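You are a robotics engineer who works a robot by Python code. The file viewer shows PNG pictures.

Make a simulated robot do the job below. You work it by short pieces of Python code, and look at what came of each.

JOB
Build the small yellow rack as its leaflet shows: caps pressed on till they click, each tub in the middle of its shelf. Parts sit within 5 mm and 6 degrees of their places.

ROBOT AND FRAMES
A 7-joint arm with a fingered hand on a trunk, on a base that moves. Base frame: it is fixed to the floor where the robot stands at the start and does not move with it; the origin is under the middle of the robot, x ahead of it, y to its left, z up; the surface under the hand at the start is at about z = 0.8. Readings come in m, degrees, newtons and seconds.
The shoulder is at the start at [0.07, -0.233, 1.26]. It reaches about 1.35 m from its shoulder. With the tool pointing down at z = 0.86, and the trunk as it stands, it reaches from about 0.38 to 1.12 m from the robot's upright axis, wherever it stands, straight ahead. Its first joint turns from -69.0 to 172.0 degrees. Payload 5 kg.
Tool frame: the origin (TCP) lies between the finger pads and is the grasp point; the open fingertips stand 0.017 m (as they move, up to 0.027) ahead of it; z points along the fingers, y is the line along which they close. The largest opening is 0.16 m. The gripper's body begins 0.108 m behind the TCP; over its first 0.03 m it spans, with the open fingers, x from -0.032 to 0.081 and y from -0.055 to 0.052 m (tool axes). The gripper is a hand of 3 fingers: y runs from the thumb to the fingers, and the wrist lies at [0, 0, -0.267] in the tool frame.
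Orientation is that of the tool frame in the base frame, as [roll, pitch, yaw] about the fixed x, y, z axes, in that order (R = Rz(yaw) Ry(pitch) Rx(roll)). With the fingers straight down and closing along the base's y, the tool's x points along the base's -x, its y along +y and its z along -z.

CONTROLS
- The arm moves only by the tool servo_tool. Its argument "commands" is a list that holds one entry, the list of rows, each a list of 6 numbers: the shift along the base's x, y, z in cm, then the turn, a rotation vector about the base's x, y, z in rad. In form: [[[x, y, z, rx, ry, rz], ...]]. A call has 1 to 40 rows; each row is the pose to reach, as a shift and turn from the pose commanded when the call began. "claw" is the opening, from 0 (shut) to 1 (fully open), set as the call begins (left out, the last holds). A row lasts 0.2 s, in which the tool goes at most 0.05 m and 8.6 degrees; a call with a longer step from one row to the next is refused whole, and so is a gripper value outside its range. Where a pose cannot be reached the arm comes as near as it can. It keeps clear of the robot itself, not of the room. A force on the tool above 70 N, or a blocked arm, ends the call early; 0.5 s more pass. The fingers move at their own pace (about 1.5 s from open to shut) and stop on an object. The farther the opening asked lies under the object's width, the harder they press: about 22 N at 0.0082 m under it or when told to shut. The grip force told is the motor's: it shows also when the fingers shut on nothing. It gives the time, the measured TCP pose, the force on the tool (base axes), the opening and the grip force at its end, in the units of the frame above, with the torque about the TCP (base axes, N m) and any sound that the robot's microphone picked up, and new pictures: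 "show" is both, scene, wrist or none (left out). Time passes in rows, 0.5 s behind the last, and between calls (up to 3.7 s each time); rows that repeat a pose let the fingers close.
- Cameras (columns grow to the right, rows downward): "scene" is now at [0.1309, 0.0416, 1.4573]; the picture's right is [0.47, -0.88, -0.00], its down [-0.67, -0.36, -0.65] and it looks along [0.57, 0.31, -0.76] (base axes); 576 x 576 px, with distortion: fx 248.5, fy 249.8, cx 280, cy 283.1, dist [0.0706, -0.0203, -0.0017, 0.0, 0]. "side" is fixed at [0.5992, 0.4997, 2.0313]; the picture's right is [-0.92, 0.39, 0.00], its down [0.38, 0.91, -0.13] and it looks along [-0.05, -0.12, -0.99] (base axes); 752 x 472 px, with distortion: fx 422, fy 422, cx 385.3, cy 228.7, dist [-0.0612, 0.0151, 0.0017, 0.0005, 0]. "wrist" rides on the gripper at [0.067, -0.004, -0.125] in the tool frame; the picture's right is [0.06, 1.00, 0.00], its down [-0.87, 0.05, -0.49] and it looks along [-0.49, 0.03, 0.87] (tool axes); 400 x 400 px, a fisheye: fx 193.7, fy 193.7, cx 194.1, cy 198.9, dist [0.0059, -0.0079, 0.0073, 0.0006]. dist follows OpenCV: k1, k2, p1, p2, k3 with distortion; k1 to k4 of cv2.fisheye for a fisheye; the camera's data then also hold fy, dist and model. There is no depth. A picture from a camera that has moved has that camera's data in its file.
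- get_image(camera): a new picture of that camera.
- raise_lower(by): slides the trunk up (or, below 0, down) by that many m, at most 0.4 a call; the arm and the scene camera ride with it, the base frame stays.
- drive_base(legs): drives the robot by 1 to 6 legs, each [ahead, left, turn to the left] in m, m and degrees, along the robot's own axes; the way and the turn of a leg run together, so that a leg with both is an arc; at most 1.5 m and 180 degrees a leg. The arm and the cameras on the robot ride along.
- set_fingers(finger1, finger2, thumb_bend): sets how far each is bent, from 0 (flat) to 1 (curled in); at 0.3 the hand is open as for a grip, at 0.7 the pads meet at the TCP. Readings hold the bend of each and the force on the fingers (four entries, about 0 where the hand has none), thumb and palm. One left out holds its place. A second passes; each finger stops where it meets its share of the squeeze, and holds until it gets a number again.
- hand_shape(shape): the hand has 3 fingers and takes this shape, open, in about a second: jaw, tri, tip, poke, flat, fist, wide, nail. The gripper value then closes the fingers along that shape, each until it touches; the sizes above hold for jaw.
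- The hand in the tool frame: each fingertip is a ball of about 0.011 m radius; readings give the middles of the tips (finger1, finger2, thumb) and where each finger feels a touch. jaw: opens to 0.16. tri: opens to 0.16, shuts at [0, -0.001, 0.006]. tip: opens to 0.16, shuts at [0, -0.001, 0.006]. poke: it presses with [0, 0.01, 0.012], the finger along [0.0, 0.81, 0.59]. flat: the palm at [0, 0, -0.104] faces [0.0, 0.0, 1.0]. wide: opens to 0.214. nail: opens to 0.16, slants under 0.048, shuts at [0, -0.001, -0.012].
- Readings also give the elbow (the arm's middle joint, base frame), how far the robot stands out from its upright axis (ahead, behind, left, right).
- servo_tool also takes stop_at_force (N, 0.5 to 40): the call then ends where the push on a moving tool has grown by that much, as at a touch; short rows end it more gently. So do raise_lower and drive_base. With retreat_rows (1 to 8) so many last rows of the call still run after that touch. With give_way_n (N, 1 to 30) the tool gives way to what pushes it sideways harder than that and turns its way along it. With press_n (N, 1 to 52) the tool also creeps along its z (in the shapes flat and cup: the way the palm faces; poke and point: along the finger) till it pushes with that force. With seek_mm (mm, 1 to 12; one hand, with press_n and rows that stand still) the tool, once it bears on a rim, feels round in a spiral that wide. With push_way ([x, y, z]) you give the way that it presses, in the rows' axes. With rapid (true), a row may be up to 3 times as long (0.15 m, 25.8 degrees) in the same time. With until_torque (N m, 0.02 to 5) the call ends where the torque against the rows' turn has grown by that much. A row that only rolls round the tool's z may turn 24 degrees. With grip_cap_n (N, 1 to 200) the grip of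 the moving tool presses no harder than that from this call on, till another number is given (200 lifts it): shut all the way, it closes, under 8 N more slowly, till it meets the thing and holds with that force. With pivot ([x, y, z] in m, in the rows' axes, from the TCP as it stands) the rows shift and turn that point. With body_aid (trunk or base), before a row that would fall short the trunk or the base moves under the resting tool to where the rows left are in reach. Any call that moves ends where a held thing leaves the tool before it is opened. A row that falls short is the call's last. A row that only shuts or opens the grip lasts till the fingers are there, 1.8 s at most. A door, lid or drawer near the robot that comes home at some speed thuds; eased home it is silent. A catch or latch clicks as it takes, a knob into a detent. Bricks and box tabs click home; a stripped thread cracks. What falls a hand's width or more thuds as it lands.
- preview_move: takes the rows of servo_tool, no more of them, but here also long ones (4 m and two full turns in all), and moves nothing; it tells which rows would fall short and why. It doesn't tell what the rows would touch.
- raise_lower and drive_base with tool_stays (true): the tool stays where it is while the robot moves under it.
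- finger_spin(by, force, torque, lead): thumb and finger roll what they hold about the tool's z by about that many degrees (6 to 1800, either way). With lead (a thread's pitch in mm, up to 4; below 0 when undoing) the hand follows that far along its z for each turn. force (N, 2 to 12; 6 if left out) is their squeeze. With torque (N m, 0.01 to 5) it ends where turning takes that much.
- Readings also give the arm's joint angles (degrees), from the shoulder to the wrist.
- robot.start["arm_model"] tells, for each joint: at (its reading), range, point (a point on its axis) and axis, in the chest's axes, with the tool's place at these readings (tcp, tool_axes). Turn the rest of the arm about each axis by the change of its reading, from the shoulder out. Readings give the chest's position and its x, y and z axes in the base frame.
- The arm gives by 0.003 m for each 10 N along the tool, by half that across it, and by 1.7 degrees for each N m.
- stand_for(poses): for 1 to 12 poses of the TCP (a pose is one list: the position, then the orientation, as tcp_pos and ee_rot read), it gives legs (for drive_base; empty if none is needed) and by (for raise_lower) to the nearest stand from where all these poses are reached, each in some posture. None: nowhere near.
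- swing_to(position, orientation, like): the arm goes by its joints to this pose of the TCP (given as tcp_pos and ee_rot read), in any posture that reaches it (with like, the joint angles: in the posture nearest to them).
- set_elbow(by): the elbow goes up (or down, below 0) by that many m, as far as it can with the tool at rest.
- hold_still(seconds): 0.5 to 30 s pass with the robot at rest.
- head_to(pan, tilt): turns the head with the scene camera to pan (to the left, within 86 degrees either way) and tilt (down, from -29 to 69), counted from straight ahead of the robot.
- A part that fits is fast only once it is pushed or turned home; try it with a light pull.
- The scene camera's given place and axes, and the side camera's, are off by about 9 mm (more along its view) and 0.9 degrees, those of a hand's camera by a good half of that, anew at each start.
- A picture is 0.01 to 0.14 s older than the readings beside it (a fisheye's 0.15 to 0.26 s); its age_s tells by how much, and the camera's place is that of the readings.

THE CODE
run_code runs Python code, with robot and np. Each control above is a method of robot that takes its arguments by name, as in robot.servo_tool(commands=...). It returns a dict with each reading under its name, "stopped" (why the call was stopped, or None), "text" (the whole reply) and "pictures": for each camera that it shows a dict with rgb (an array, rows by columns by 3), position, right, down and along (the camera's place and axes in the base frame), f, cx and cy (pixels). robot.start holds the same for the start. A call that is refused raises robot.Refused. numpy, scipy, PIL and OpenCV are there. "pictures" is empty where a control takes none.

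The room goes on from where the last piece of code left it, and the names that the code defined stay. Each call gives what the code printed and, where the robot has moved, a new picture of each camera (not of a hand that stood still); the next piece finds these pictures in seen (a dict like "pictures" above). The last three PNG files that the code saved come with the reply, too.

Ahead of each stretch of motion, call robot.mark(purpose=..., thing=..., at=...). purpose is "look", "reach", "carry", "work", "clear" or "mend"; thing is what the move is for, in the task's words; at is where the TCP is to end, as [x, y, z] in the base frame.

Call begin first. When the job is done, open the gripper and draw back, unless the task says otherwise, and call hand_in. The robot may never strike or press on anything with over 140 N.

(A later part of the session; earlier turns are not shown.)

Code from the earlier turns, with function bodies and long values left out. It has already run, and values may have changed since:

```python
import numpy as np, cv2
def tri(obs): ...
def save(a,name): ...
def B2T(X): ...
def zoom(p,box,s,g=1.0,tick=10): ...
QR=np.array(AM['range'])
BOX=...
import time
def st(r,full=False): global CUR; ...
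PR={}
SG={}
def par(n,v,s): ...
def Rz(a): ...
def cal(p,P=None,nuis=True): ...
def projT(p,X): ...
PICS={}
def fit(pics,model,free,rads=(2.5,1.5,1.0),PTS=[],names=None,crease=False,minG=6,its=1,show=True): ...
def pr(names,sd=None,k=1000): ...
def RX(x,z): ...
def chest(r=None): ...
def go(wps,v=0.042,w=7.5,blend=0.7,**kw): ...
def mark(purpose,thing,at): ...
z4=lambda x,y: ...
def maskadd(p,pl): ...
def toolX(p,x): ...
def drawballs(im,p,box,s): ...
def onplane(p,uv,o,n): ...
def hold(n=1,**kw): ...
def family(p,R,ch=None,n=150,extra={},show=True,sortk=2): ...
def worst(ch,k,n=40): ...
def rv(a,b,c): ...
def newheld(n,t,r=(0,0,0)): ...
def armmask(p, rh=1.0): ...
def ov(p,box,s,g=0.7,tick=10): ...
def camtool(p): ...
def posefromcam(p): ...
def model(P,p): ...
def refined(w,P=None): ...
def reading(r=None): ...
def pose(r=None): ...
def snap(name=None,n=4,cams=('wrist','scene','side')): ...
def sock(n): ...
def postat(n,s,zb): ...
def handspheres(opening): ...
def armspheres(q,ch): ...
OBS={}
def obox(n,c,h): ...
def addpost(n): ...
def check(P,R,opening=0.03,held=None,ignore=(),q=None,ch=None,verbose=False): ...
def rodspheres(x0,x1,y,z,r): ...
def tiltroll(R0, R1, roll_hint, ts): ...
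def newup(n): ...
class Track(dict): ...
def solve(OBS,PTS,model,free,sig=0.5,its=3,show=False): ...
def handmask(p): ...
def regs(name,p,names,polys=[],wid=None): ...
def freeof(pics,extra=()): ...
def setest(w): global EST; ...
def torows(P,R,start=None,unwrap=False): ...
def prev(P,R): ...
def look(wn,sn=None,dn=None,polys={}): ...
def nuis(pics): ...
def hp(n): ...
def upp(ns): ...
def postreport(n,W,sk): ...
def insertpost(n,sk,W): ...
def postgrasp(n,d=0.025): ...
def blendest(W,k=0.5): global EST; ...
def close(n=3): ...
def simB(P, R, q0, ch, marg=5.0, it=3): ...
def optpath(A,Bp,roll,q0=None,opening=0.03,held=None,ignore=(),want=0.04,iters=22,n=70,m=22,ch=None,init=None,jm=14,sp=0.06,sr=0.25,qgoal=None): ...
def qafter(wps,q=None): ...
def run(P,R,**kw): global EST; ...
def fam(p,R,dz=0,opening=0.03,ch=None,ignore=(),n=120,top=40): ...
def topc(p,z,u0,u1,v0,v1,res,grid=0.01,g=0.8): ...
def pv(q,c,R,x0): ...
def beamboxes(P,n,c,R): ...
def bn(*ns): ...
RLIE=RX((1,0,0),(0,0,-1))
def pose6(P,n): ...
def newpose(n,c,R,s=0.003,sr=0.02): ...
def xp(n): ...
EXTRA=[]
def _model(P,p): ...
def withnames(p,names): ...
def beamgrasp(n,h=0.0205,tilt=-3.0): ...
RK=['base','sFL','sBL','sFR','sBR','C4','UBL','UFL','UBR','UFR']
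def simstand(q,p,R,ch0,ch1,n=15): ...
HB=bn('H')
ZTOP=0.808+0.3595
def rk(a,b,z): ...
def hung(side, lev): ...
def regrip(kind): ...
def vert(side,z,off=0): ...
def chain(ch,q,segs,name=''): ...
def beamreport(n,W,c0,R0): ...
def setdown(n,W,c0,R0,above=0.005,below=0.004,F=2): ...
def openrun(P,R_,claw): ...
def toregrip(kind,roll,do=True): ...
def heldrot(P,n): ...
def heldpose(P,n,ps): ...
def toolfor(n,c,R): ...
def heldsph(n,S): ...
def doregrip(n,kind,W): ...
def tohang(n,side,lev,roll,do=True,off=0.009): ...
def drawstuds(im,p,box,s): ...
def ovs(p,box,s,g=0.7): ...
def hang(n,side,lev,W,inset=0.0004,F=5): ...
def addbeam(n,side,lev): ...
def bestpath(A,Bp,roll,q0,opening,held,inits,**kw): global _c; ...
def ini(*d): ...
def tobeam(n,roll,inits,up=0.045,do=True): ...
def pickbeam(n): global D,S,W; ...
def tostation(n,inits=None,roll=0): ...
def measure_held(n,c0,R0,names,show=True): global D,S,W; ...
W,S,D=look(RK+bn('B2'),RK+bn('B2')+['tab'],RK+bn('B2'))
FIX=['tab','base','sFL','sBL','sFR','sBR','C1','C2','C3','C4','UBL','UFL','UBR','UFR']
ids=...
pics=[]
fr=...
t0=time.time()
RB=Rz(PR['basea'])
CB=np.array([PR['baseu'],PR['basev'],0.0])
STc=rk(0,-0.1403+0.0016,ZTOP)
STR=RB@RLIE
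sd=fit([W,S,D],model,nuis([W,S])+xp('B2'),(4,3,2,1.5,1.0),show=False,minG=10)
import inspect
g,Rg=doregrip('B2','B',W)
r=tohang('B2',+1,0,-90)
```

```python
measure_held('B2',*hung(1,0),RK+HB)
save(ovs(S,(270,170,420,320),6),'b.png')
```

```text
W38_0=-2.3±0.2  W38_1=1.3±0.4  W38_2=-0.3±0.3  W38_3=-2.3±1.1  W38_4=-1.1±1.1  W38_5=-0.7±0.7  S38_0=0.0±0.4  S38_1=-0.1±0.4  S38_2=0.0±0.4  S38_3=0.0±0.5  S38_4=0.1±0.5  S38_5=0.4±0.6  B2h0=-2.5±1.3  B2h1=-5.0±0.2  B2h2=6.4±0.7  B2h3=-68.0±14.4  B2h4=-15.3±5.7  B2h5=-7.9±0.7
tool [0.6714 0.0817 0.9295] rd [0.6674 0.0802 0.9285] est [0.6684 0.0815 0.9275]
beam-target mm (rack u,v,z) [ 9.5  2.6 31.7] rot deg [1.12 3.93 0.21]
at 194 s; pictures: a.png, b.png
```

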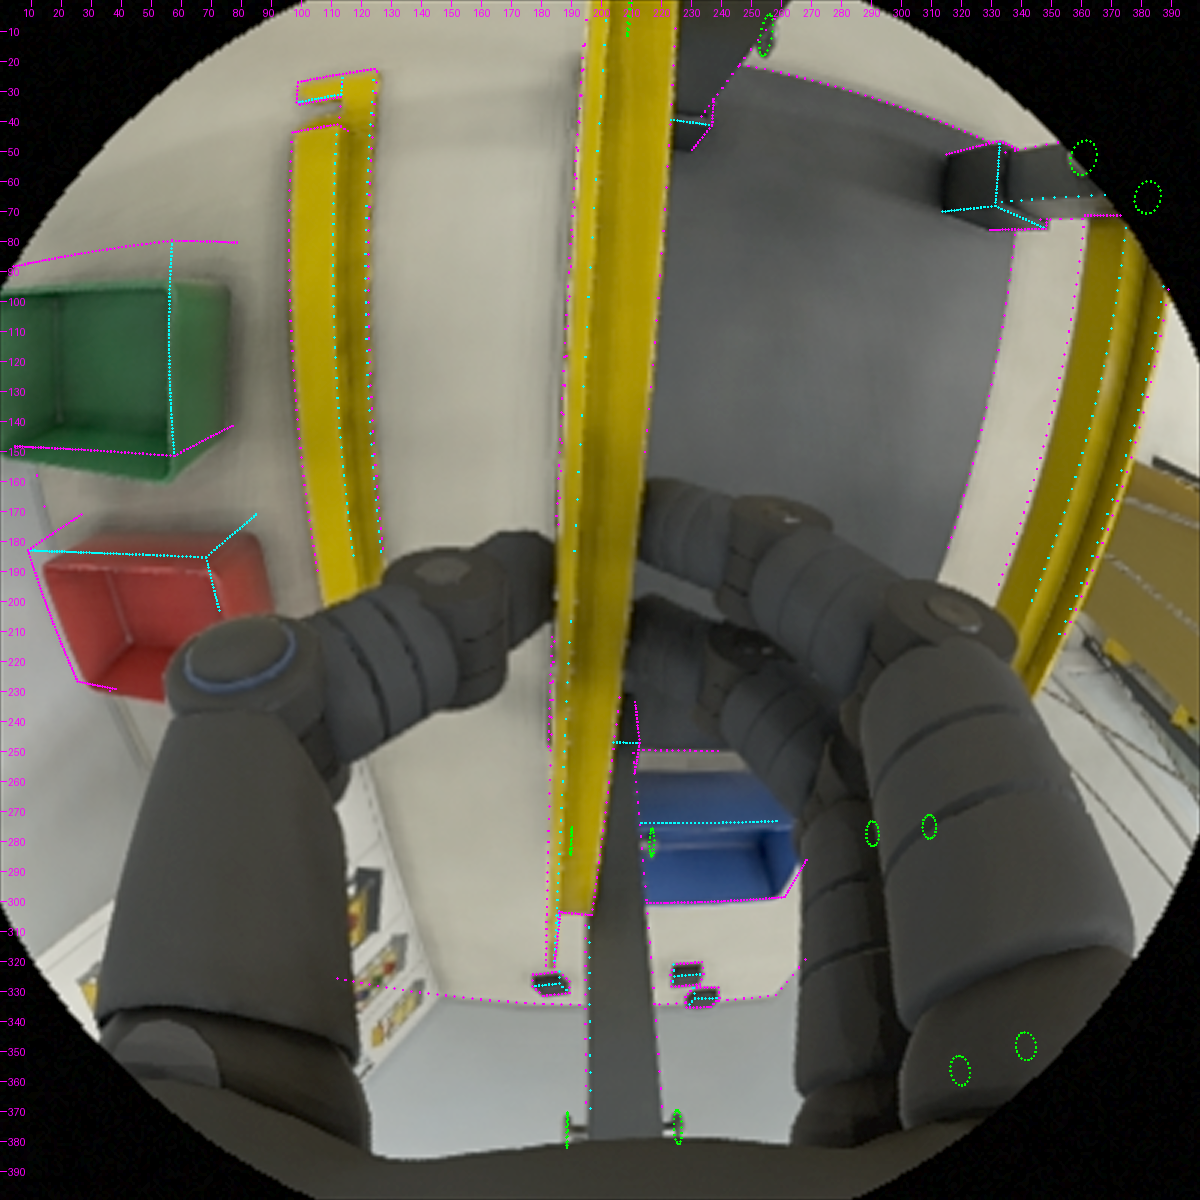

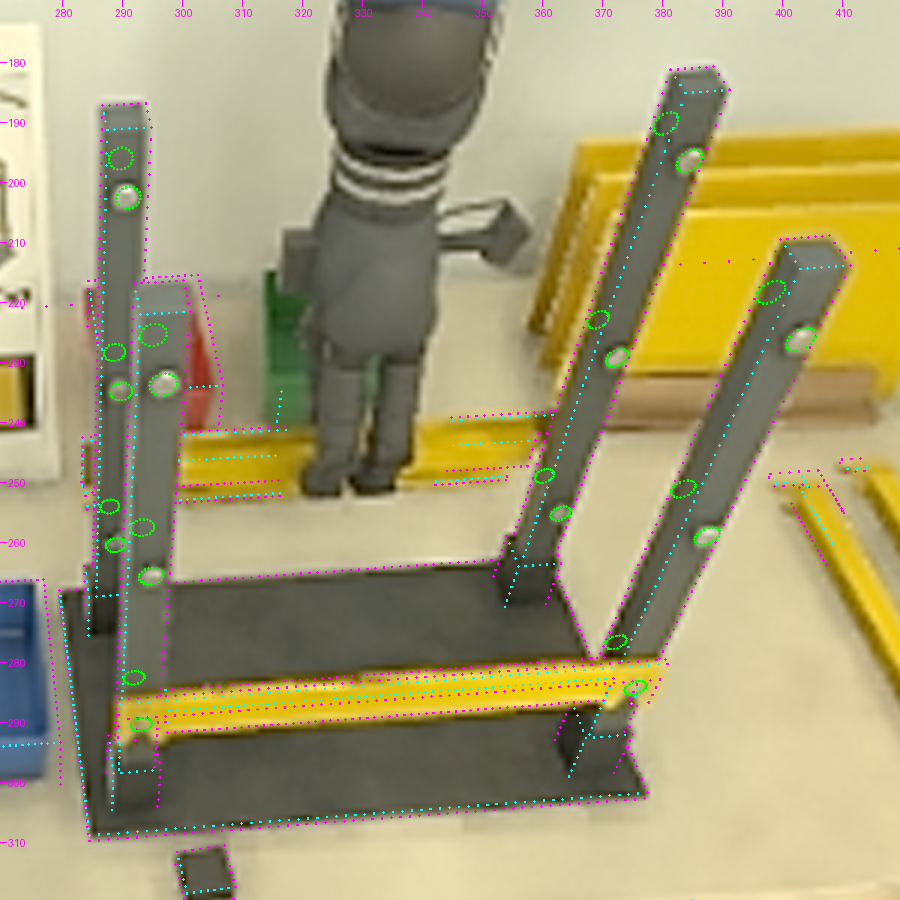

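```python
r=hang('B2',1,0,W)
```

```text
t 195.4 tcpT [0.6572 0.0783 0.9224] rot [-176.2, -0.7, -68.9] F [ 1.8  0.5 -1.4] M [-0.02  0.03 -0.01] w 0.0123 g 21.8 q [-44.8, 129.2, 11.2, 114.0, -43.0, 5.9, -17.2] chz 1.3528 stopped None
   reading-est [-0.0038 -0.0008 -0.0012] 0.32
t 198.2 tcpT [0.6575 0.0785 0.8961] rot [-176.0, -0.6, -68.9] F [-0.  -0.1  0.5] M [ 0.02 -0.03  0.01] w 0.0121 g 21.3 q [-47.9, 129.3, 11.7, 113.3, -41.3, 3.9, -17.1] chz 1.3527 stopped stopped in row 11: the force on the tool changed by as much as was asked; the commanded pose now lies on the row's line, as far along as the tool got
  rest offset [-3.9 -0.5 -1.4] [[0.0152, 0.0073, 0.0058], [-0.0143, 0.007, 0.0062], [0.0006, -0.0087, 0.0041]]
at 198 s; pictures: scene, wrist, side
```

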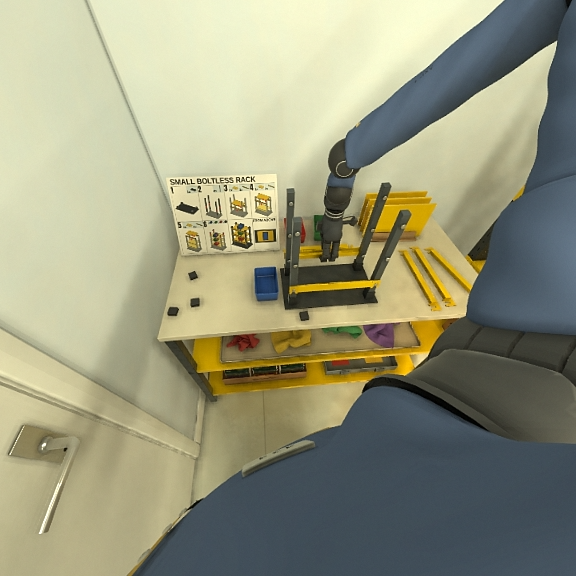

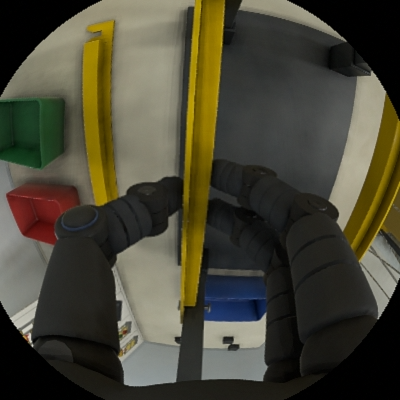

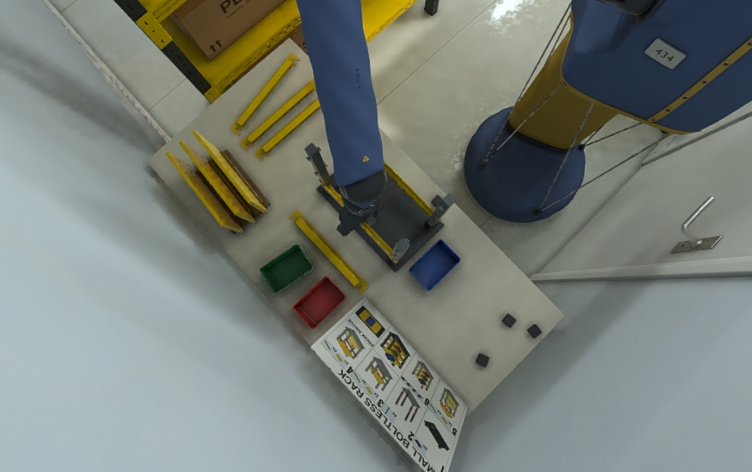

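```python
measure_held('B2',*hung(1,0),RK+HB,show=False)
save(np.hstack([ovs(W,(150,230,260,380),6),zoom(W,(150,230,260,380),6,0.6)]),'a.png')
save(np.hstack([ovs(D,(300,130,430,290),5),zoom(D,(300,130,430,290),5,0.7)]),'b.png')
```

```text
W39_0=-1.1±0.2  W39_1=-1.2±0.4  W39_2=0.2±0.2  W39_3=-1.3±1.1  W39_4=0.6±1.1  W39_5=0.5±0.7  S39_0=-0.0±0.4  S39_1=-0.2±0.4  S39_2=0.0±0.4  S39_3=-0.1±0.5  S39_4=-0.0±0.5  S39_5=-0.4±0.6  B2h0=0.7±1.9  B2h1=-7.0±0.2  B2h2=2.8±0.7  B2h3=-30.8±11.4  B2h4=-17.5±6.3  B2h5=-1.4±0.6
tool [0.659  0.0799 0.8948] rd [0.6575 0.0785 0.8961] est [0.6575 0.0785 0.8961]
beam-target mm (rack u,v,z) [-0.7 -2.3  1. ] rot deg [ 0.47 -2.04 -0.23]
at 198 s; pictures: a.png, b.png
```

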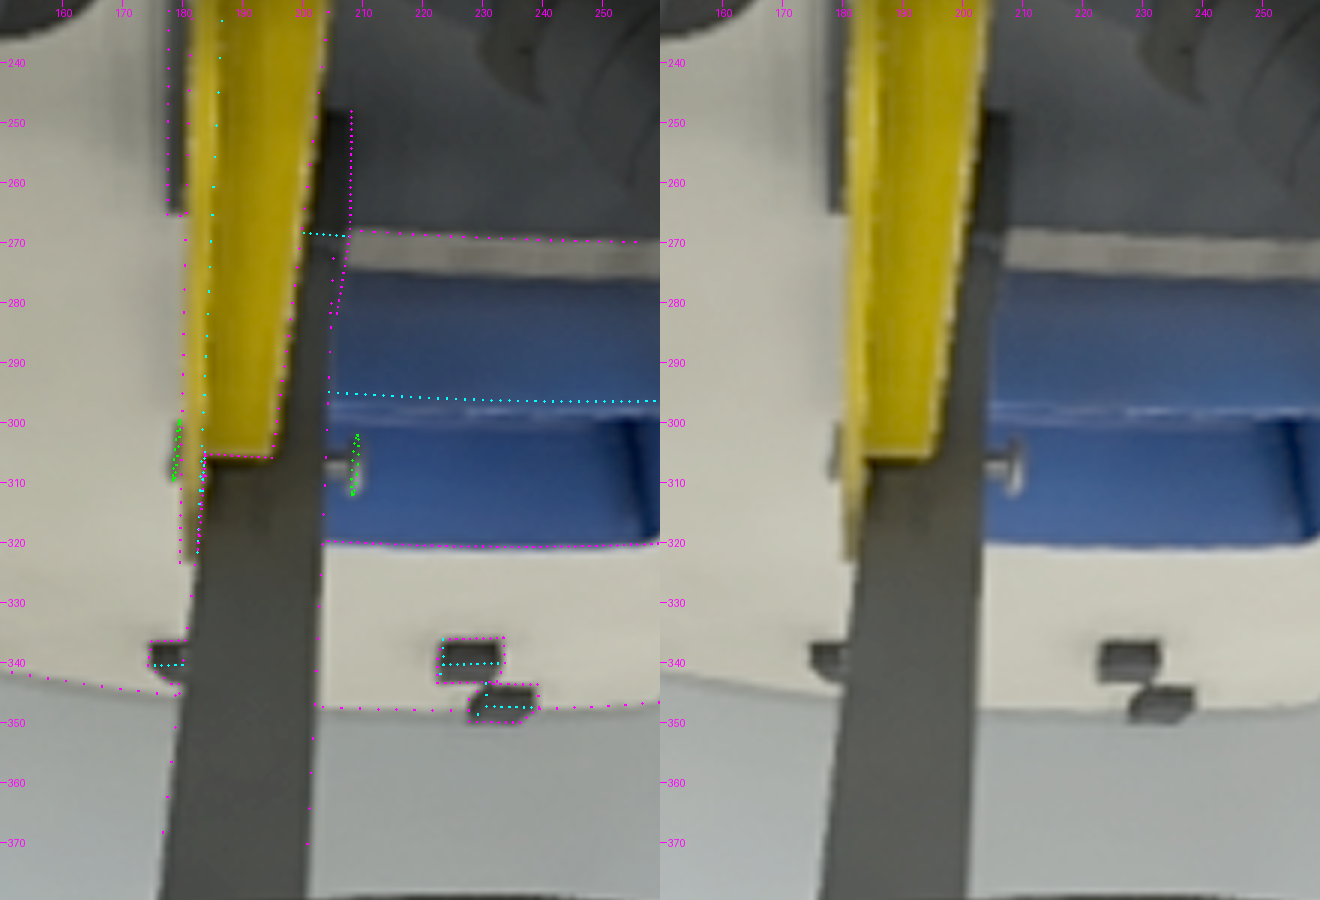

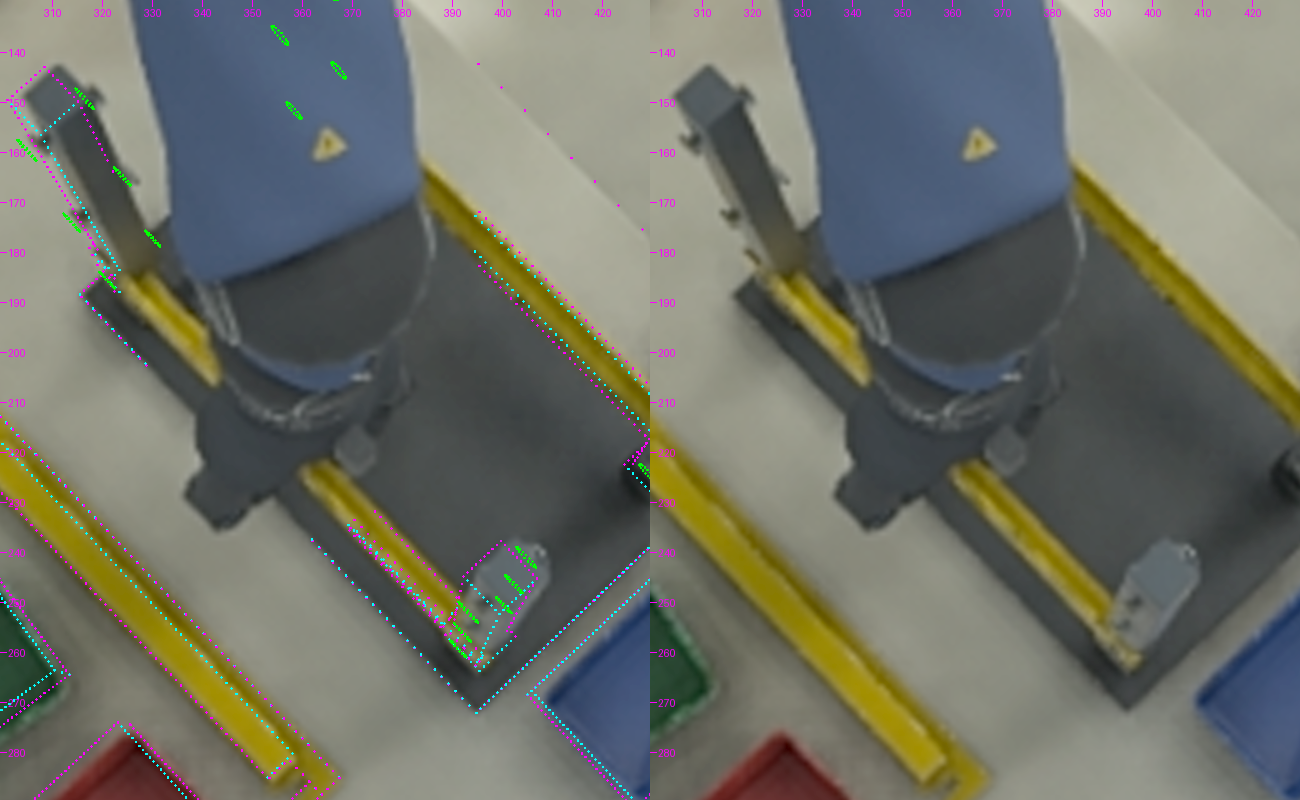

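```python
print(list(PICS.keys()))
print(BOX); print(OBS)
save(zoom(S,(345,175,450,255),10,0.9),'a.png')
save(zoom(D,(150,115,280,245),8,0.8),'b.png')
```

```text
['S0', 'S1', 'D0', 'W0', 'W1', 'W2', 'W3', 'W4', 'W5', 'W6', 'S5', 'S6', 'D6', 'W8', 'S8', 'W21', 'S21', 'D21', 'W22', 'S22', 'D22', 'W23', 'S23', 'D23', 'W24', 'S24', 'D24', 'W25', 'S25', 'D25', 'W26', 'S26', 'D26', 'W27', 'S27', 'D27', 'W28', 'S28', 'D28', 'W29', 'S29', 'D29', 'W30', 'S30', 'D30', 'W31', 'S31', 'D31', 'W32', 'S32', 'D32', 'W33', 'S33', 'D33', 'W34', 'S34', 'D34', 'W35', 'S35', 'D35', 'W36', 'S36', 'D36', 'W37', 'S37', 'D37', 'W38', 'S38', 'D38', 'W39', 'S39', 'D39']
{'table': ((0.41, 1.005), (-0.52, 0.68), (0, 0.8003)), 'big': ((-1.2, 0.745), (-1.2, -0.595), (0, 2.2)), 'wallb': ((1.035, 2), (-3, 3), (0, 3)), 'walll': ((-2, 2), (0.705, 2), (0, 3)), 'leaf1': ((0.79, 1.0), (0.235, 0.68), (0, 0.86)), 'leaf2': ((0.82, 1.0), (0.235, 0.68), (0, 0.92)), 'leaf3': ((0.89, 1.0), (0.235, 0.68), (0, 1.075)), 'stand': ((0.8, 0.95), (-0.4, -0.14), (0, 0.975)), 'tubs': ((0.835, 0.97), (-0.04, 0.2), (0, 0.855)), 'leaf2b': ((0.85, 1.0), (0.235, 0.68), (0, 0.99))}
{'Tb': ((0.5229999999999999, 0.651), (0.268, 0.35), (0.8009999999999999, 0.851)), 'sFL': ((np.float64(0.4944131473041685), np.float64(0.5244131473041685)), (np.float64(0.2035369728622417), np.float64(0.23353697286224173)), (0.8019999999999999, 0.848)), 'sBL': ((np.float64(0.6350078026693835), np.float64(0.6650078026693835)), (np.float64(0.20476289404096154), np.float64(0.23476289404096157)), (0.8019999999999999, 0.848)), 'sFR': ((np.float64(0.49685975813452976), np.float64(0.5268597581345298)), (np.float64(-0.077052360676018), np.float64(-0.04705236067601801)), (0.8019999999999999, 0.848)), 'sBR': ((np.float64(0.6374544134997447), np.float64(0.6674544134997448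)), (np.float64(-0.07582643949729817), np.float64(-0.04582643949729817)), (0.8019999999999999, 0.848)), 'UBL': ((np.float64(0.6323992851152231), np.float64(0.6703992851152232)), (np.float64(0.20969838094458332), np.float64(0.23169838094458334)), (0.808, 1.168)), 'UFL': ((np.float64(0.49180488827639346), np.float64(0.5298048882763935)), (np.float64(0.20844316083412584), np.float64(0.23044316083412586)), (0.808, 1.168)), 'B6': ((0.765, 0.801), (-0.084, 0.22599999999999998), (0.8, 0.815)), 'UBR': ((np.float64(0.6349043687780564), np.float64(0.6729043687780565)), (np.float64(-0.07089043664414778), np.float64(-0.048890436644147786)), (0.808, 1.168)), 'UFR': ((np.float64(0.49430997193922677), np.float64(0.5323099719392268)), (np.float64(-0.07214565675460526), np.float64(-0.050145656754605264)), (0.808, 1.168)), 'beams': ((0.43999999999999995, 0.76), (-0.48, -0.13999999999999999), (0.8, 0.815)), 'hB1': ((np.float64(0.4958580159290704), np.float64(0.5138580159290704)), (np.float64(-0.07598248363323916), np.float64(0.23401751636676082)), (np.float64(0.8755), np.float64(0.9115)))}
at 198 s; pictures: a.png, b.png
```

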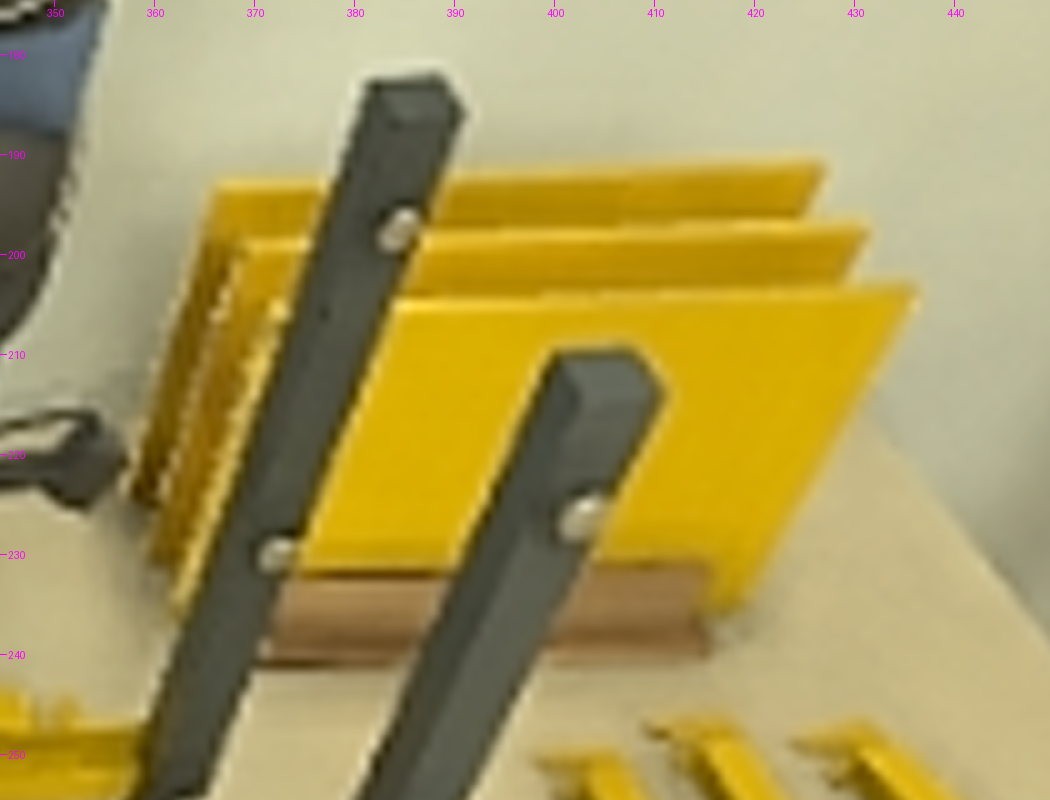

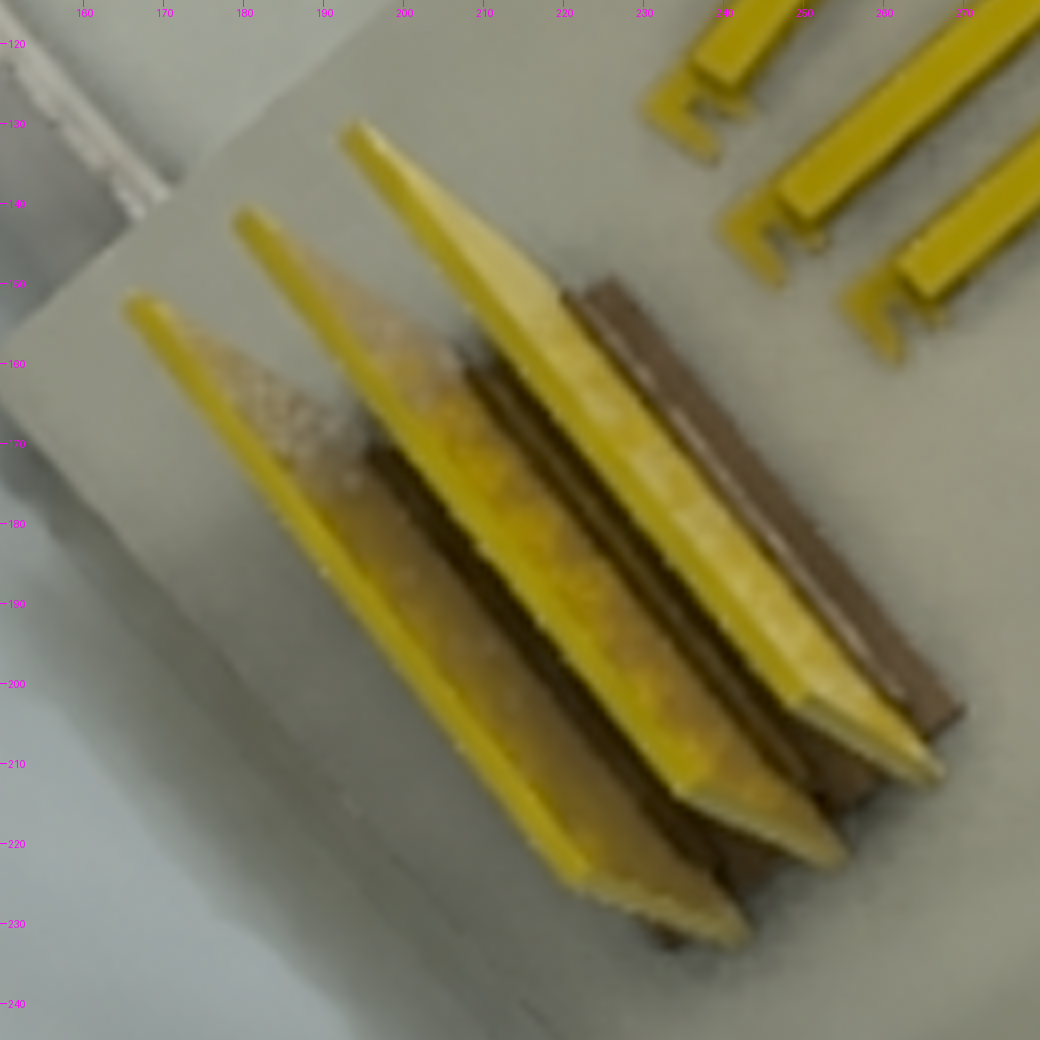

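```python
def triT(obs):
    X,e=tri([(cal(p),np.array(uv,float)) for p,uv in obs]); return B2T(X),e
for nm,a,b in (('1R',(436,203),(194,130.5)),('2R',(431.3,197),(180,141.5)),('3R',(427,190.5),(166.5,152)),('3L',(366,192.5),(222,224)),('2L',(369,198.5),(235.5,213)),('1L',(372,205),(250,202.5)),('1Lb',(361,236),(267,211)),('3Lb',(357,224),(242,232))):
    X,e=triT([(S,a),(D,b)]); print(nm,X.round(4),e)
```

```text
1R [ 0.8211 -0.3818  0.97  ] [array([-0.15,  0.04]), array([-0.08, -0.18])]
2R [ 0.868  -0.3861  0.9669] [array([-0.18,  0.04]), array([-0.1 , -0.22])]
3R [ 0.9121 -0.387   0.9696] [array([-0.17,  0.04]), array([-0.11, -0.21])]
3L [ 0.9259 -0.1357  0.9706] [array([ 0.12, -0.02]), array([0.1 , 0.16])]
2L [ 0.8821 -0.1345  0.9701] [array([-0.07,  0.01]), array([-0.05, -0.09])]
1L [ 0.8367 -0.1315  0.9696] [array([-0.48,  0.08]), array([-0.34, -0.61])]
1Lb [ 0.8326 -0.13    0.8168] [array([ 0.51, -0.06]), array([0.37, 0.64])]
3Lb [ 0.9274 -0.1377  0.809 ] [array([ 0.04, -0.  ]), array([0.03, 0.05])]
at 198 s; pictures: none, as the robot has not moved
```

```python
par('shL',0.252,0.004); par('shW',0.160,0.004); par('shT',0.007,0.002)
SHN=['Sh1','Sh2','Sh3']
for n,(u,v) in zip(SHN,((0.8289,-0.2567),(0.875,-0.2603),(0.919,-0.2613))):
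    a=-0.057; R=Rz(a)@np.array([[0,1,0],[0,0,1],[1,0,0]],float).T
    newpose(n,(u,v,0.889),R,0.004,(0.002,0.03,0.02))
def shelfhook(P,p,S,B):
    h=np.array([P['shL'],P['shW'],P['shT']])/2
    for n in SHN:
        if S['held']==n: B['H']=(*heldpose(P,n,p['pose']),h)
        elif n in S.get('set',[]): B[n]=(*pose6(P,n+'s'),h)
        elif n not in S['gone']: B[n]=(*pose6(P,n),h)
    if 'stu' in P:
        B['stand']=(np.array([P['stu'],P['stv'],P['zt']+P['stH']/2]),Rz(P['sta']),np.array([P['stD'],P['stL'],P['stH']])/2)
print(EXTRA)
EXTRA.append(shelfhook)
for k,v,s in (('stu',0.875,0.005),('stv',-0.26,0.005),('sta',-0.057,0.02),('stD',0.112,0.01),('stL',0.2,0.01),('stH',0.04,0.01)): par(k,v,s)
ims=[]
for k,p in PICS.items():
    if p['cam']=='wrist':
        uv=projT(cal(p),np.array([[0.875,-0.26,0.89]]))[0]; print(k,uv.round(0),B2T(p['position']).round(2))
```

```text
[]
W0 [ 86. 282.] [0.47 0.27 1.26]
W1 [ 86. 283.] [0.47 0.27 1.26]
W2 [-54. 262.] [0.56 0.44 1.  ]
W3 [-65. 273.] [0.55 0.44 0.95]
W4 [-35. 251.] [0.54 0.42 1.08]
W5 [-34. 251.] [0.54 0.42 1.07]
W6 [503. 728.] [0.65 0.09 1.1 ]
W8 [522. 111.] [0.63 0.51 1.  ]
W21 [587. 599.] [0.51 0.09 1.08]
W22 [  45. -219.] [0.73 0.07 1.  ]
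W23 [411. 415.] [ 0.65 -0.19  1.08]
W24 [494. 140.] [0.75 0.39 1.02]
W25 [508. 145.] [0.75 0.39 0.99]
W26 [529. 104.] [0.64 0.44 0.97]
W27 [455. 365.] [ 0.51 -0.2   1.08]
W28 [ 341. -116.] [ 0.66 -0.15  1.01]
W29 [ 423. -180.] [ 0.67 -0.14  0.95]
W30 [ 366. -131.] [ 0.66 -0.15  0.98]
W31 [267.  22.] [ 0.65 -0.03  1.32]
W32 [671. -59.] [ 0.65 -0.23  1.18]
W33 [-56. -41.] [0.5  0.01 1.05]
W34 [-89. -57.] [0.52 0.02 1.02]
W35 [ 293. -130.] [ 0.67 -0.2   1.  ]
W36 [283.  21.] [ 0.65 -0.05  1.33]
W37 [ 16. 378.] [ 0.52 -0.24  1.17]
W38 [  28. -105.] [0.67 0.01 1.05]
W39 [   9. -109.] [0.65 0.02 1.02]
at 198 s; pictures: none, as the robot has not moved
```

```python
use=[PICS[k] for k in ('S0','S1','D0','S5','S6','D6','S38','S39','D38','D39','S33','S34','D33','W0','W1','W31','W36')]
fr=['shL','shW','shT']+sum([xp(n) for n in SHN],[])+['stu','stv','sta','stD','stL','stH']
sd=fit(use,model,fr,(2.0,1.5,1.0,0.8),names=SHN+['stand'],crease=True,minG=6,show=True)
pr(fr,sd)
save(ov(S,(345,175,450,255),10,0.9),'a.png')
save(ov(D,(150,115,280,245),8,0.8),'b.png')
save(ov(PICS['W0'],(40,230,140,340),9,0.9),'c.png')
```

```text
n 4353 mad 0.227
n 4326 mad 0.179
n 4165 mad 0.118
n 4008 mad 0.085
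shL=253.1±0.4  shW=157.6±1.0  shT=9.0±0.2  Sh1x0=830.5±0.2  Sh1x1=-258.7±0.3  Sh1x2=887.5±0.5  Sh1x3=0.2±1.6  Sh1x4=7.8±2.4  Sh1x5=3.3±1.2  Sh2x0=875.3±0.2  Sh2x1=-260.5±0.3  Sh2x2=888.1±0.5  Sh2x3=-0.0±1.6  Sh2x4=8.3±3.0  Sh2x5=3.1±1.4  Sh3x0=920.7±0.3  Sh3x1=-264.2±0.3  Sh3x2=883.6±0.5  Sh3x3=-0.6±1.7  Sh3x4=7.1±3.5  Sh3x5=4.4±1.8  stu=877.6±3.5  stv=-260.1±0.9  sta=-55.8±2.9  stD=106.9±7.1  stL=198.3±1.8  stH=40.7±0.6
at 198 s; pictures: a.png, b.png, c.png
```

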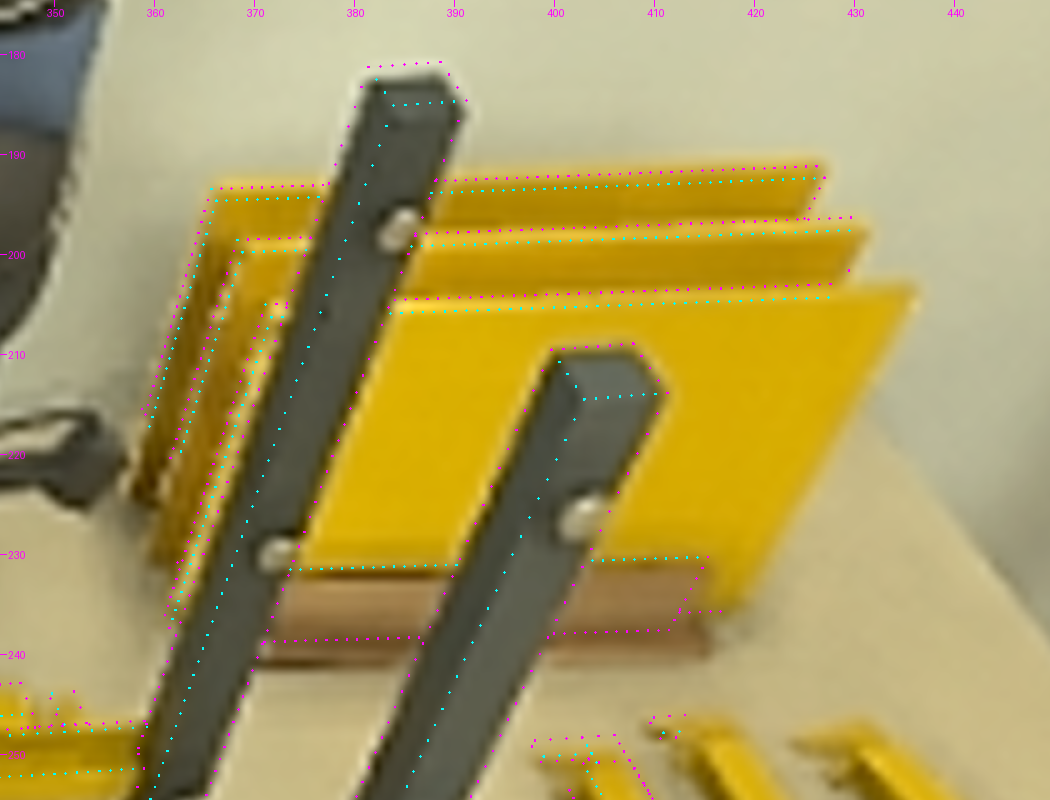

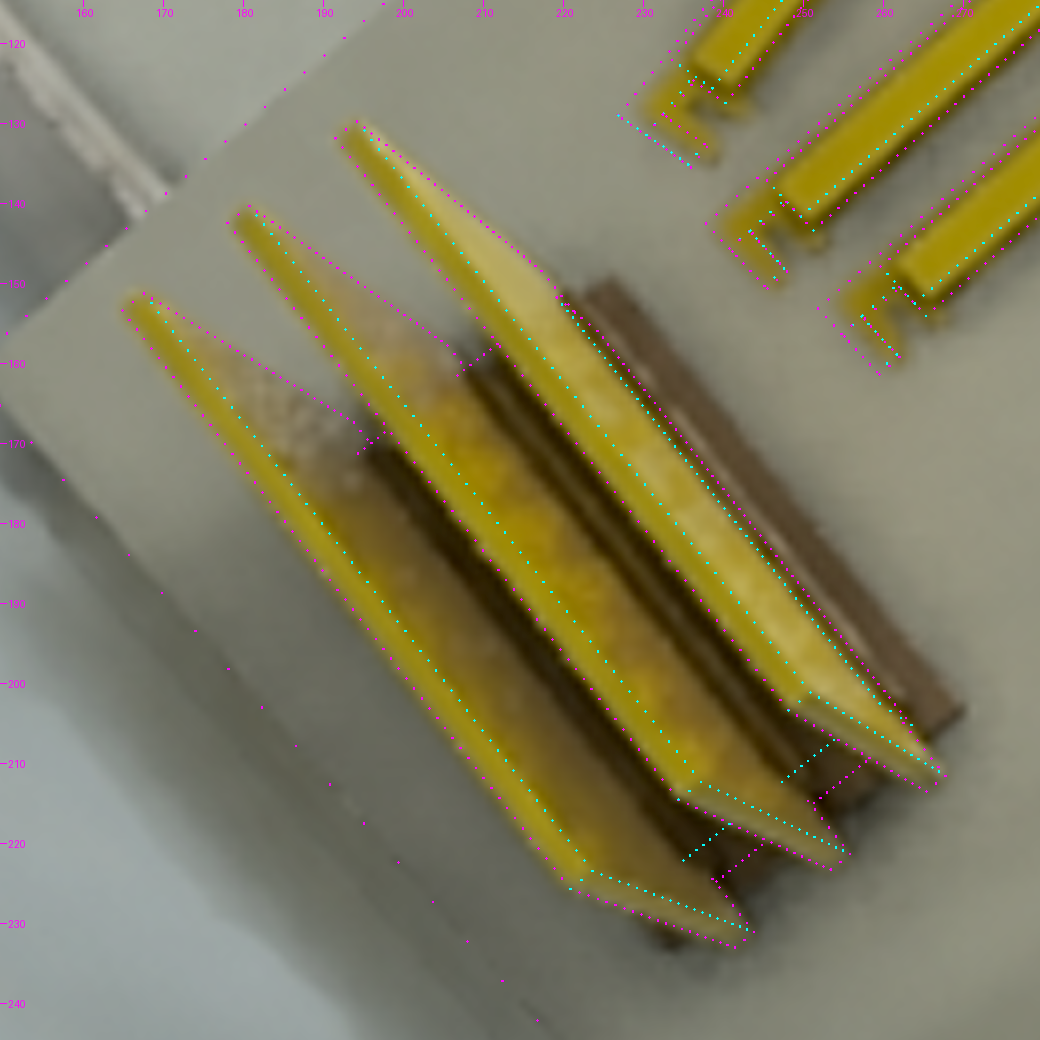

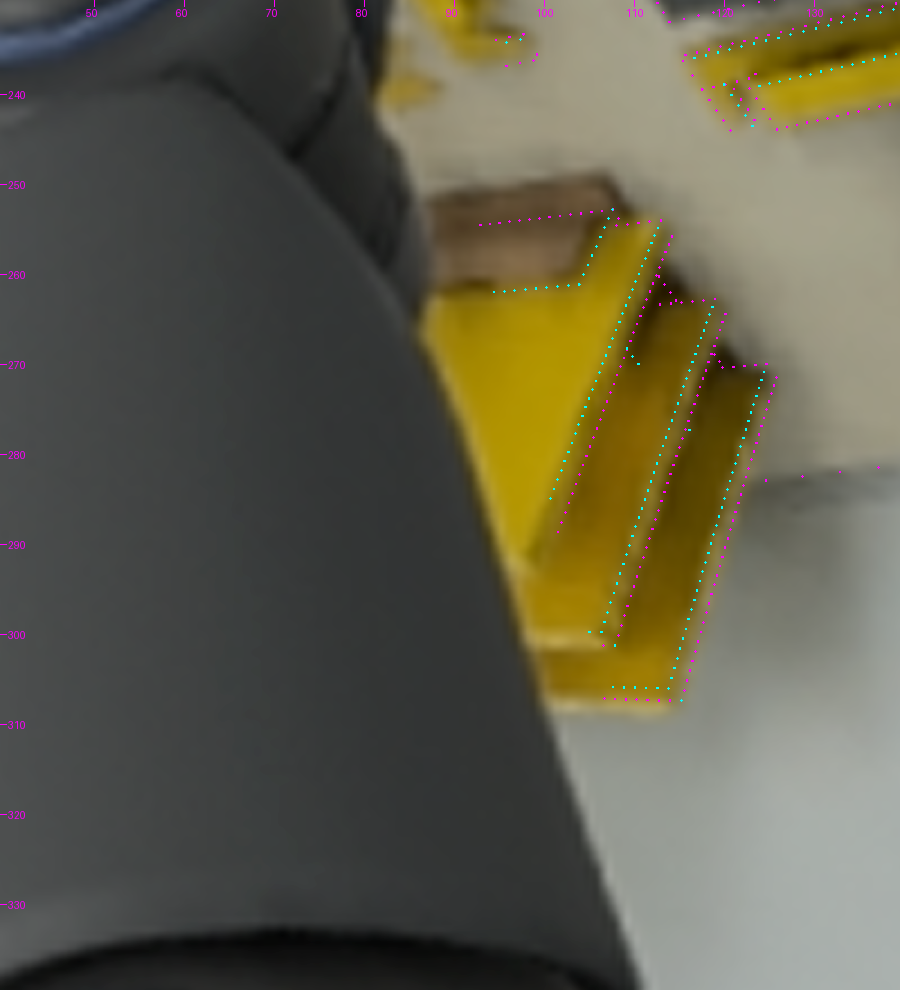

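```python
addbeam('B2',1,0)
par('shL',0.254,0.001); par('shW',0.160,0.001); par('shT',0.008,0.0005)
for n in SHN: par(n+'x2',0.888,0.0005)
use=[PICS[k] for k in ('S0','S1','D0','S5','S6','D6','S38','S39','D38','D39','S33','S34','D33','W0','W1','W31','W36')]
fr=['shL','shW','shT']+sum([xp(n) for n in SHN],[])
sd=fit(use,model,fr,(1.0,0.8),names=SHN,crease=True,minG=6,show=True); pr(fr,sd)
d=np.radians
def shpickR(t): return RX([0,0,1],Rz(-0.054)@[0,-np.cos(d(t)),-np.sin(d(t))])
BOX.pop('stand',None)
obox('stand',(0.876,-0.26,0.82),(0.075,0.104,0.021))
print('pick')
for t in (10,20,30):
    print(t); fam(np.array([0.837,-0.14,0.90]),shpickR(t),opening=0.02,ignore=('stand',),top=6)
for nm,p,z,x in (('L x+u',(0.582,0.145,0.9055),(0,-1,-0.15),(1,0,0)),('L x-u',(0.582,0.145,0.9055),(0,-1,-0.15),(-1,0,0)),('R x+u',(0.582,0.016,0.9055),(0,1,-0.15),(1,0,0)),('R x-u',(0.582,0.016,0.9055),(0,1,-0.15),(-1,0,0))):
    print(nm); fam(np.array(p),RX(x,z),top=8)
print(QR, CUR['joint angles'], CUR['trunk travel left (down, up)'])
```

```text
n 3495 mad 0.102
n 3432 mad 0.08
shL=253.2±0.4  shW=158.3±0.5  shT=8.9±0.2  Sh1x0=830.5±0.2  Sh1x1=-258.7±0.3  Sh1x2=887.4±0.3  Sh1x3=0.1±1.6  Sh1x4=7.6±2.4  Sh1x5=3.0±1.2  Sh2x0=875.3±0.2  Sh2x1=-260.6±0.3  Sh2x2=887.7±0.3  Sh2x3=-0.1±1.6  Sh2x4=8.3±2.9  Sh2x5=2.9±1.4  Sh3x0=920.1±0.3  Sh3x1=-263.7±0.3  Sh3x2=887.7±0.3  Sh3x3=0.4±1.8  Sh3x4=4.2±3.4  Sh3x5=4.3±1.8
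pick
10
   [ 66. -11.  92.  68.  30.  51.  48.] (-0.034, 'UBL') m 12 [0.45 0.38 1.13]
   [ 75. -10. 112.  70.  -3.  53.  24.] (-0.036, 'UBL') m 13 [0.47 0.38 1.19]
   [ 77.  -9. 118.  69. -14.  53.  17.] (-0.036, 'UBL') m 14 [0.48 0.38 1.21]
   [ 79.  -7. 125.  68. -26.  52.   8.] (-0.034, 'UBL') m 16 [0.5  0.36 1.23]
   [ 82.  -2. 137.  66. -44.  48.  -5.] (-0.038, 'UBL') m 10 [0.52 0.33 1.25]
   [ 84.   1. 144.  63. -53.  44. -12.] (-0.04, 'UBL') m 3 [0.53 0.31 1.26]
20
   [62. -9. 76. 67. 56. 35. 61.] (-0.042, 'UBL') m 14 [0.45 0.36 1.1 ]
   [ 70. -11.  92.  71.  36.  43.  48.] (-0.036, 'UBL') m 12 [0.46 0.38 1.16]
   [ 74. -11. 100.  72.  26.  45.  41.] (-0.034, 'UBL') m 12 [0.47 0.39 1.19]
   [ 84.  -7. 123.  73.  -8.  47.  18.] (-0.037, 'UBL') m 16 [0.5  0.37 1.27]
   [ 88.  -4. 134.  72. -25.  45.   6.] (-0.04, 'UBL') m 13 [0.52 0.35 1.3 ]
   [ 90.  -1. 141.  71. -36.  43.  -1.] (-0.042, 'UBL') m 6 [0.53 0.32 1.32]
30
   [57. -4. 59. 66. 75. 14. 68.] (-0.058, 'UBL') m 9 [0.45 0.31 1.06]
   [62. -7. 70. 69. 66. 22. 63.] (-0.048, 'UBL') m 16 [0.46 0.34 1.1 ]
   [67. -9. 80. 71. 57. 28. 57.] (-0.043, 'UBL') m 14 [0.46 0.36 1.14]
   [ 84.  -9. 113.  76.  17.  41.  30.] (-0.046, 'UBL') m 14 [0.5  0.38 1.28]
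   [ 94.  -1. 137.  76. -18.  41.   8.] (-0.027, 'UBL') m 10 [0.53 0.33 1.36]
   [ 96.   2. 145.  75. -30.  38.  -1.] (-0.02, 'UBL') m 2 [0.54 0.3  1.38]
L x+u
none
L x-u
none
R x+u
   [  25.   90.  -78.   95.   28.   60. -113.] (0.082, 'UFR') m 49 [ 0.27 -0.4   1.32]
   [   9.   90.  -62.   95.   28.   60. -113.] (0.082, 'UFR') m 49 [ 0.27 -0.4   1.32]
   [  -1.   90.  -52.   95.   28.   60. -113.] (0.082, 'UFR') m 49 [ 0.27 -0.4   1.32]
   [ 167.   90.  140.   95.   29.   60. -113.] (0.082, 'UFR') m 3 [ 0.27 -0.4   1.32]
   [ -25.   91.  -28.   95.   29.   59. -113.] (0.082, 'UFR') m 41 [ 0.27 -0.4   1.32]
   [ -36.   91.  -17.   95.   30.   59. -112.] (0.082, 'UFR') m 30 [ 0.28 -0.4   1.32]
   [ -57.   93.   -0.   94.   37.   58. -108.] (0.082, 'UFR') m 9 [ 0.29 -0.39  1.33]
   [ -65.   99.   -1.   93.   53.   55. -100.] (0.082, 'UFR') m 1 [ 0.34 -0.36  1.35]
R x-u
   [ 15.  90. -67.  95.  28.  60.  67.] (0.082, 'UFR') m 49 [ 0.27 -0.4   1.32]
   [  2.  90. -55.  95.  28.  60.  67.] (0.082, 'UFR') m 49 [ 0.27 -0.4   1.32]
   [ -8.  90. -44.  95.  29.  60.  67.] (0.082, 'UFR') m 49 [ 0.27 -0.4   1.32]
   [162.  90. 146.  95.  29.  59.  67.] (0.082, 'UFR') m 1 [ 0.27 -0.4   1.32]
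   [-21.  90. -32.  95.  29.  59.  67.] (0.082, 'UFR') m 45 [ 0.27 -0.4   1.32]
   [-31.  91. -22.  95.  29.  59.  68.] (0.082, 'UFR') m 35 [ 0.27 -0.4   1.32]
   [-44.  91. -10.  95.  31.  59.  68.] (0.082, 'UFR') m 22 [ 0.28 -0.4   1.33]
   [-54.  92.  -2.  94.  34.  59.  70.] (0.082, 'UFR') m 12 [ 0.29 -0.39  1.33]
[[ -66.  170.]
 [ -23.  147.]
 [-147.  147.]
 [   2.  144.]
 [ -84.   84.]
 [-115.  115.]
 [-172.  172.]] [-47.9, 129.3, 11.7, 113.3, -41.3, 3.9, -17.1] [-0.744, 0.196]
at 198 s; pictures: none, as the robot has not moved
```

```python
SC=rk(0,-0.1403,ZTOP+0.004); print(SC)
def hz(a,t=0,s=1):
    z=np.array([np.cos(d(a))*np.cos(d(t)),np.sin(d(a))*np.cos(d(t)),-np.sin(d(t))]); return RX(s*np.array([-np.sin(d(a)),np.cos(d(a)),0]),z)
for a in (20,45,70,110,135,150):
    R=hz(a); print('alpha',a); o=fam(SC-R[:,2]*0.065,R,top=0 if False else 1)
    for q,dd,m,el in sorted(o,key=lambda x:-x[2])[:3]: print('      ',q.round(0),dd,round(m),el.round(2))
for nm,p,x in (('Sh1',(0.8305,-0.259,0.955),(0,-1,0)),('Sh3',(0.92,-0.263,0.955),(0,1,0))):
    print(nm); o=fam(np.array(p),RX(x,(0,0,-1)),top=1,ignore=('stand',))
    for q,dd,m,el in sorted(o,key=lambda x:-x[2])[:4]: print('      ',q.round(0),dd,round(m),el.round(2))
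```

```text
[ 0.5832 -0.0596  1.1715]
alpha 20
   [ 17. 116. -95. 143.  81.  -8.  62.] (0.12, 'big') m 1 [ 0.18 -0.4   1.55]
       [ 106.  142. -125.  143.    9.   -8.   62.] (0.115, 'big') 1 [-0.19 -0.4   1.22]
       [  98.  137. -125.  143.   18.   -8.   62.] (0.094, 'big') 1 [-0.17 -0.43  1.28]
       [  89.  133. -125.  143.   28.   -8.   62.] (0.078, 'big') 1 [-0.13 -0.44  1.34]
alpha 45
   [  8. 120. -88. 125.  78.  18.  84.] (0.147, 'big') m 6 [ 0.2  -0.37  1.59]
       [ 27. 120. -96. 126.  65.  21.  83.] (0.114, 'big') 18 [ 0.12 -0.41  1.57]
       [-29.  28.  73. 126. -61.  21.  59.] (0.163, 'UFR') 18 [-0.06 -0.26  0.93]
       [  43.  122. -102.  126.   54.   23.   81.] (0.091, 'big') 18 [ 0.06 -0.43  1.54]
alpha 70
   [  6. 115. -77. 105.  81.  42. 103.] (0.132, 'big') m 3 [ 0.23 -0.38  1.55]
       [  55.  116. -100.  109.   46.   53.   92.] (0.073, 'big') 31 [ 0.07 -0.45  1.46]
       [ 46. 115. -96. 108.  53.  51.  95.] (0.082, 'big') 31 [ 0.1  -0.44  1.49]
       [  66.  117. -104.  109.   35.   55.   88.] (0.065, 'big') 30 [ 0.04 -0.46  1.43]
alpha 110
   [-22. 106. -15.  79. -61. 111.  -5.] (0.168, 'big') m 4 [ 0.32 -0.35  1.47]
       [  84.   98. -105.   85.    5.   99.   74.] (0.094, 'big') 16 [ 0.21 -0.43  1.34]
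       [ 70.  98. -91.  85.  -8.  99.  61.] (0.096, 'big') 16 [ 0.22 -0.42  1.36]
       [  96.   99. -116.   84.   16.   99.   85.] (0.093, 'big') 16 [ 0.21 -0.43  1.33]
alpha 135
none
alpha 150
none
Sh1
   [-50. 137. -25.  75.  -6.  42. -28.] (0.161, 'wallb') m 10 [ 0.48 -0.12  1.58]
       [114.  29. 128.  71.  46.  34.   8.] (0.161, 'wallb') 19 [0.54 0.01 1.52]
       [-47. 127.  -9.  73. -34.  38. -47.] (0.161, 'wallb') 19 [ 0.45 -0.2   1.55]
       [-48. 121.   3.  71. -48.  34. -56.] (0.161, 'wallb') 18 [ 0.44 -0.23  1.52]
       [-50. 117.  12.  69. -56.  29. -62.] (0.161, 'wallb') 16 [ 0.43 -0.25  1.49]
Sh3
   [-64. 139. -28.  56.  16.  52. 171.] (0.071, 'wallb') m 1 [ 0.53 -0.08  1.5 ]
       [ 101.   58. -130.   38.  -75.   27.   96.] (0.071, 'wallb') 9 [ 0.5  -0.18  1.39]
       [ 105.   57. -140.   41.  -70.   32.  101.] (0.071, 'wallb') 7 [ 0.5  -0.18  1.4 ]
       [ 109.   37.  138.   51.   44.   47. -167.] (0.071, 'wallb') 5 [ 0.54 -0.05  1.47]
       [  97.   59. -118.   35.  -80.   20.   92.] (0.069, 'wallb') 4 [ 0.5  -0.18  1.37]
at 198 s; pictures: none, as the robot has not moved
```

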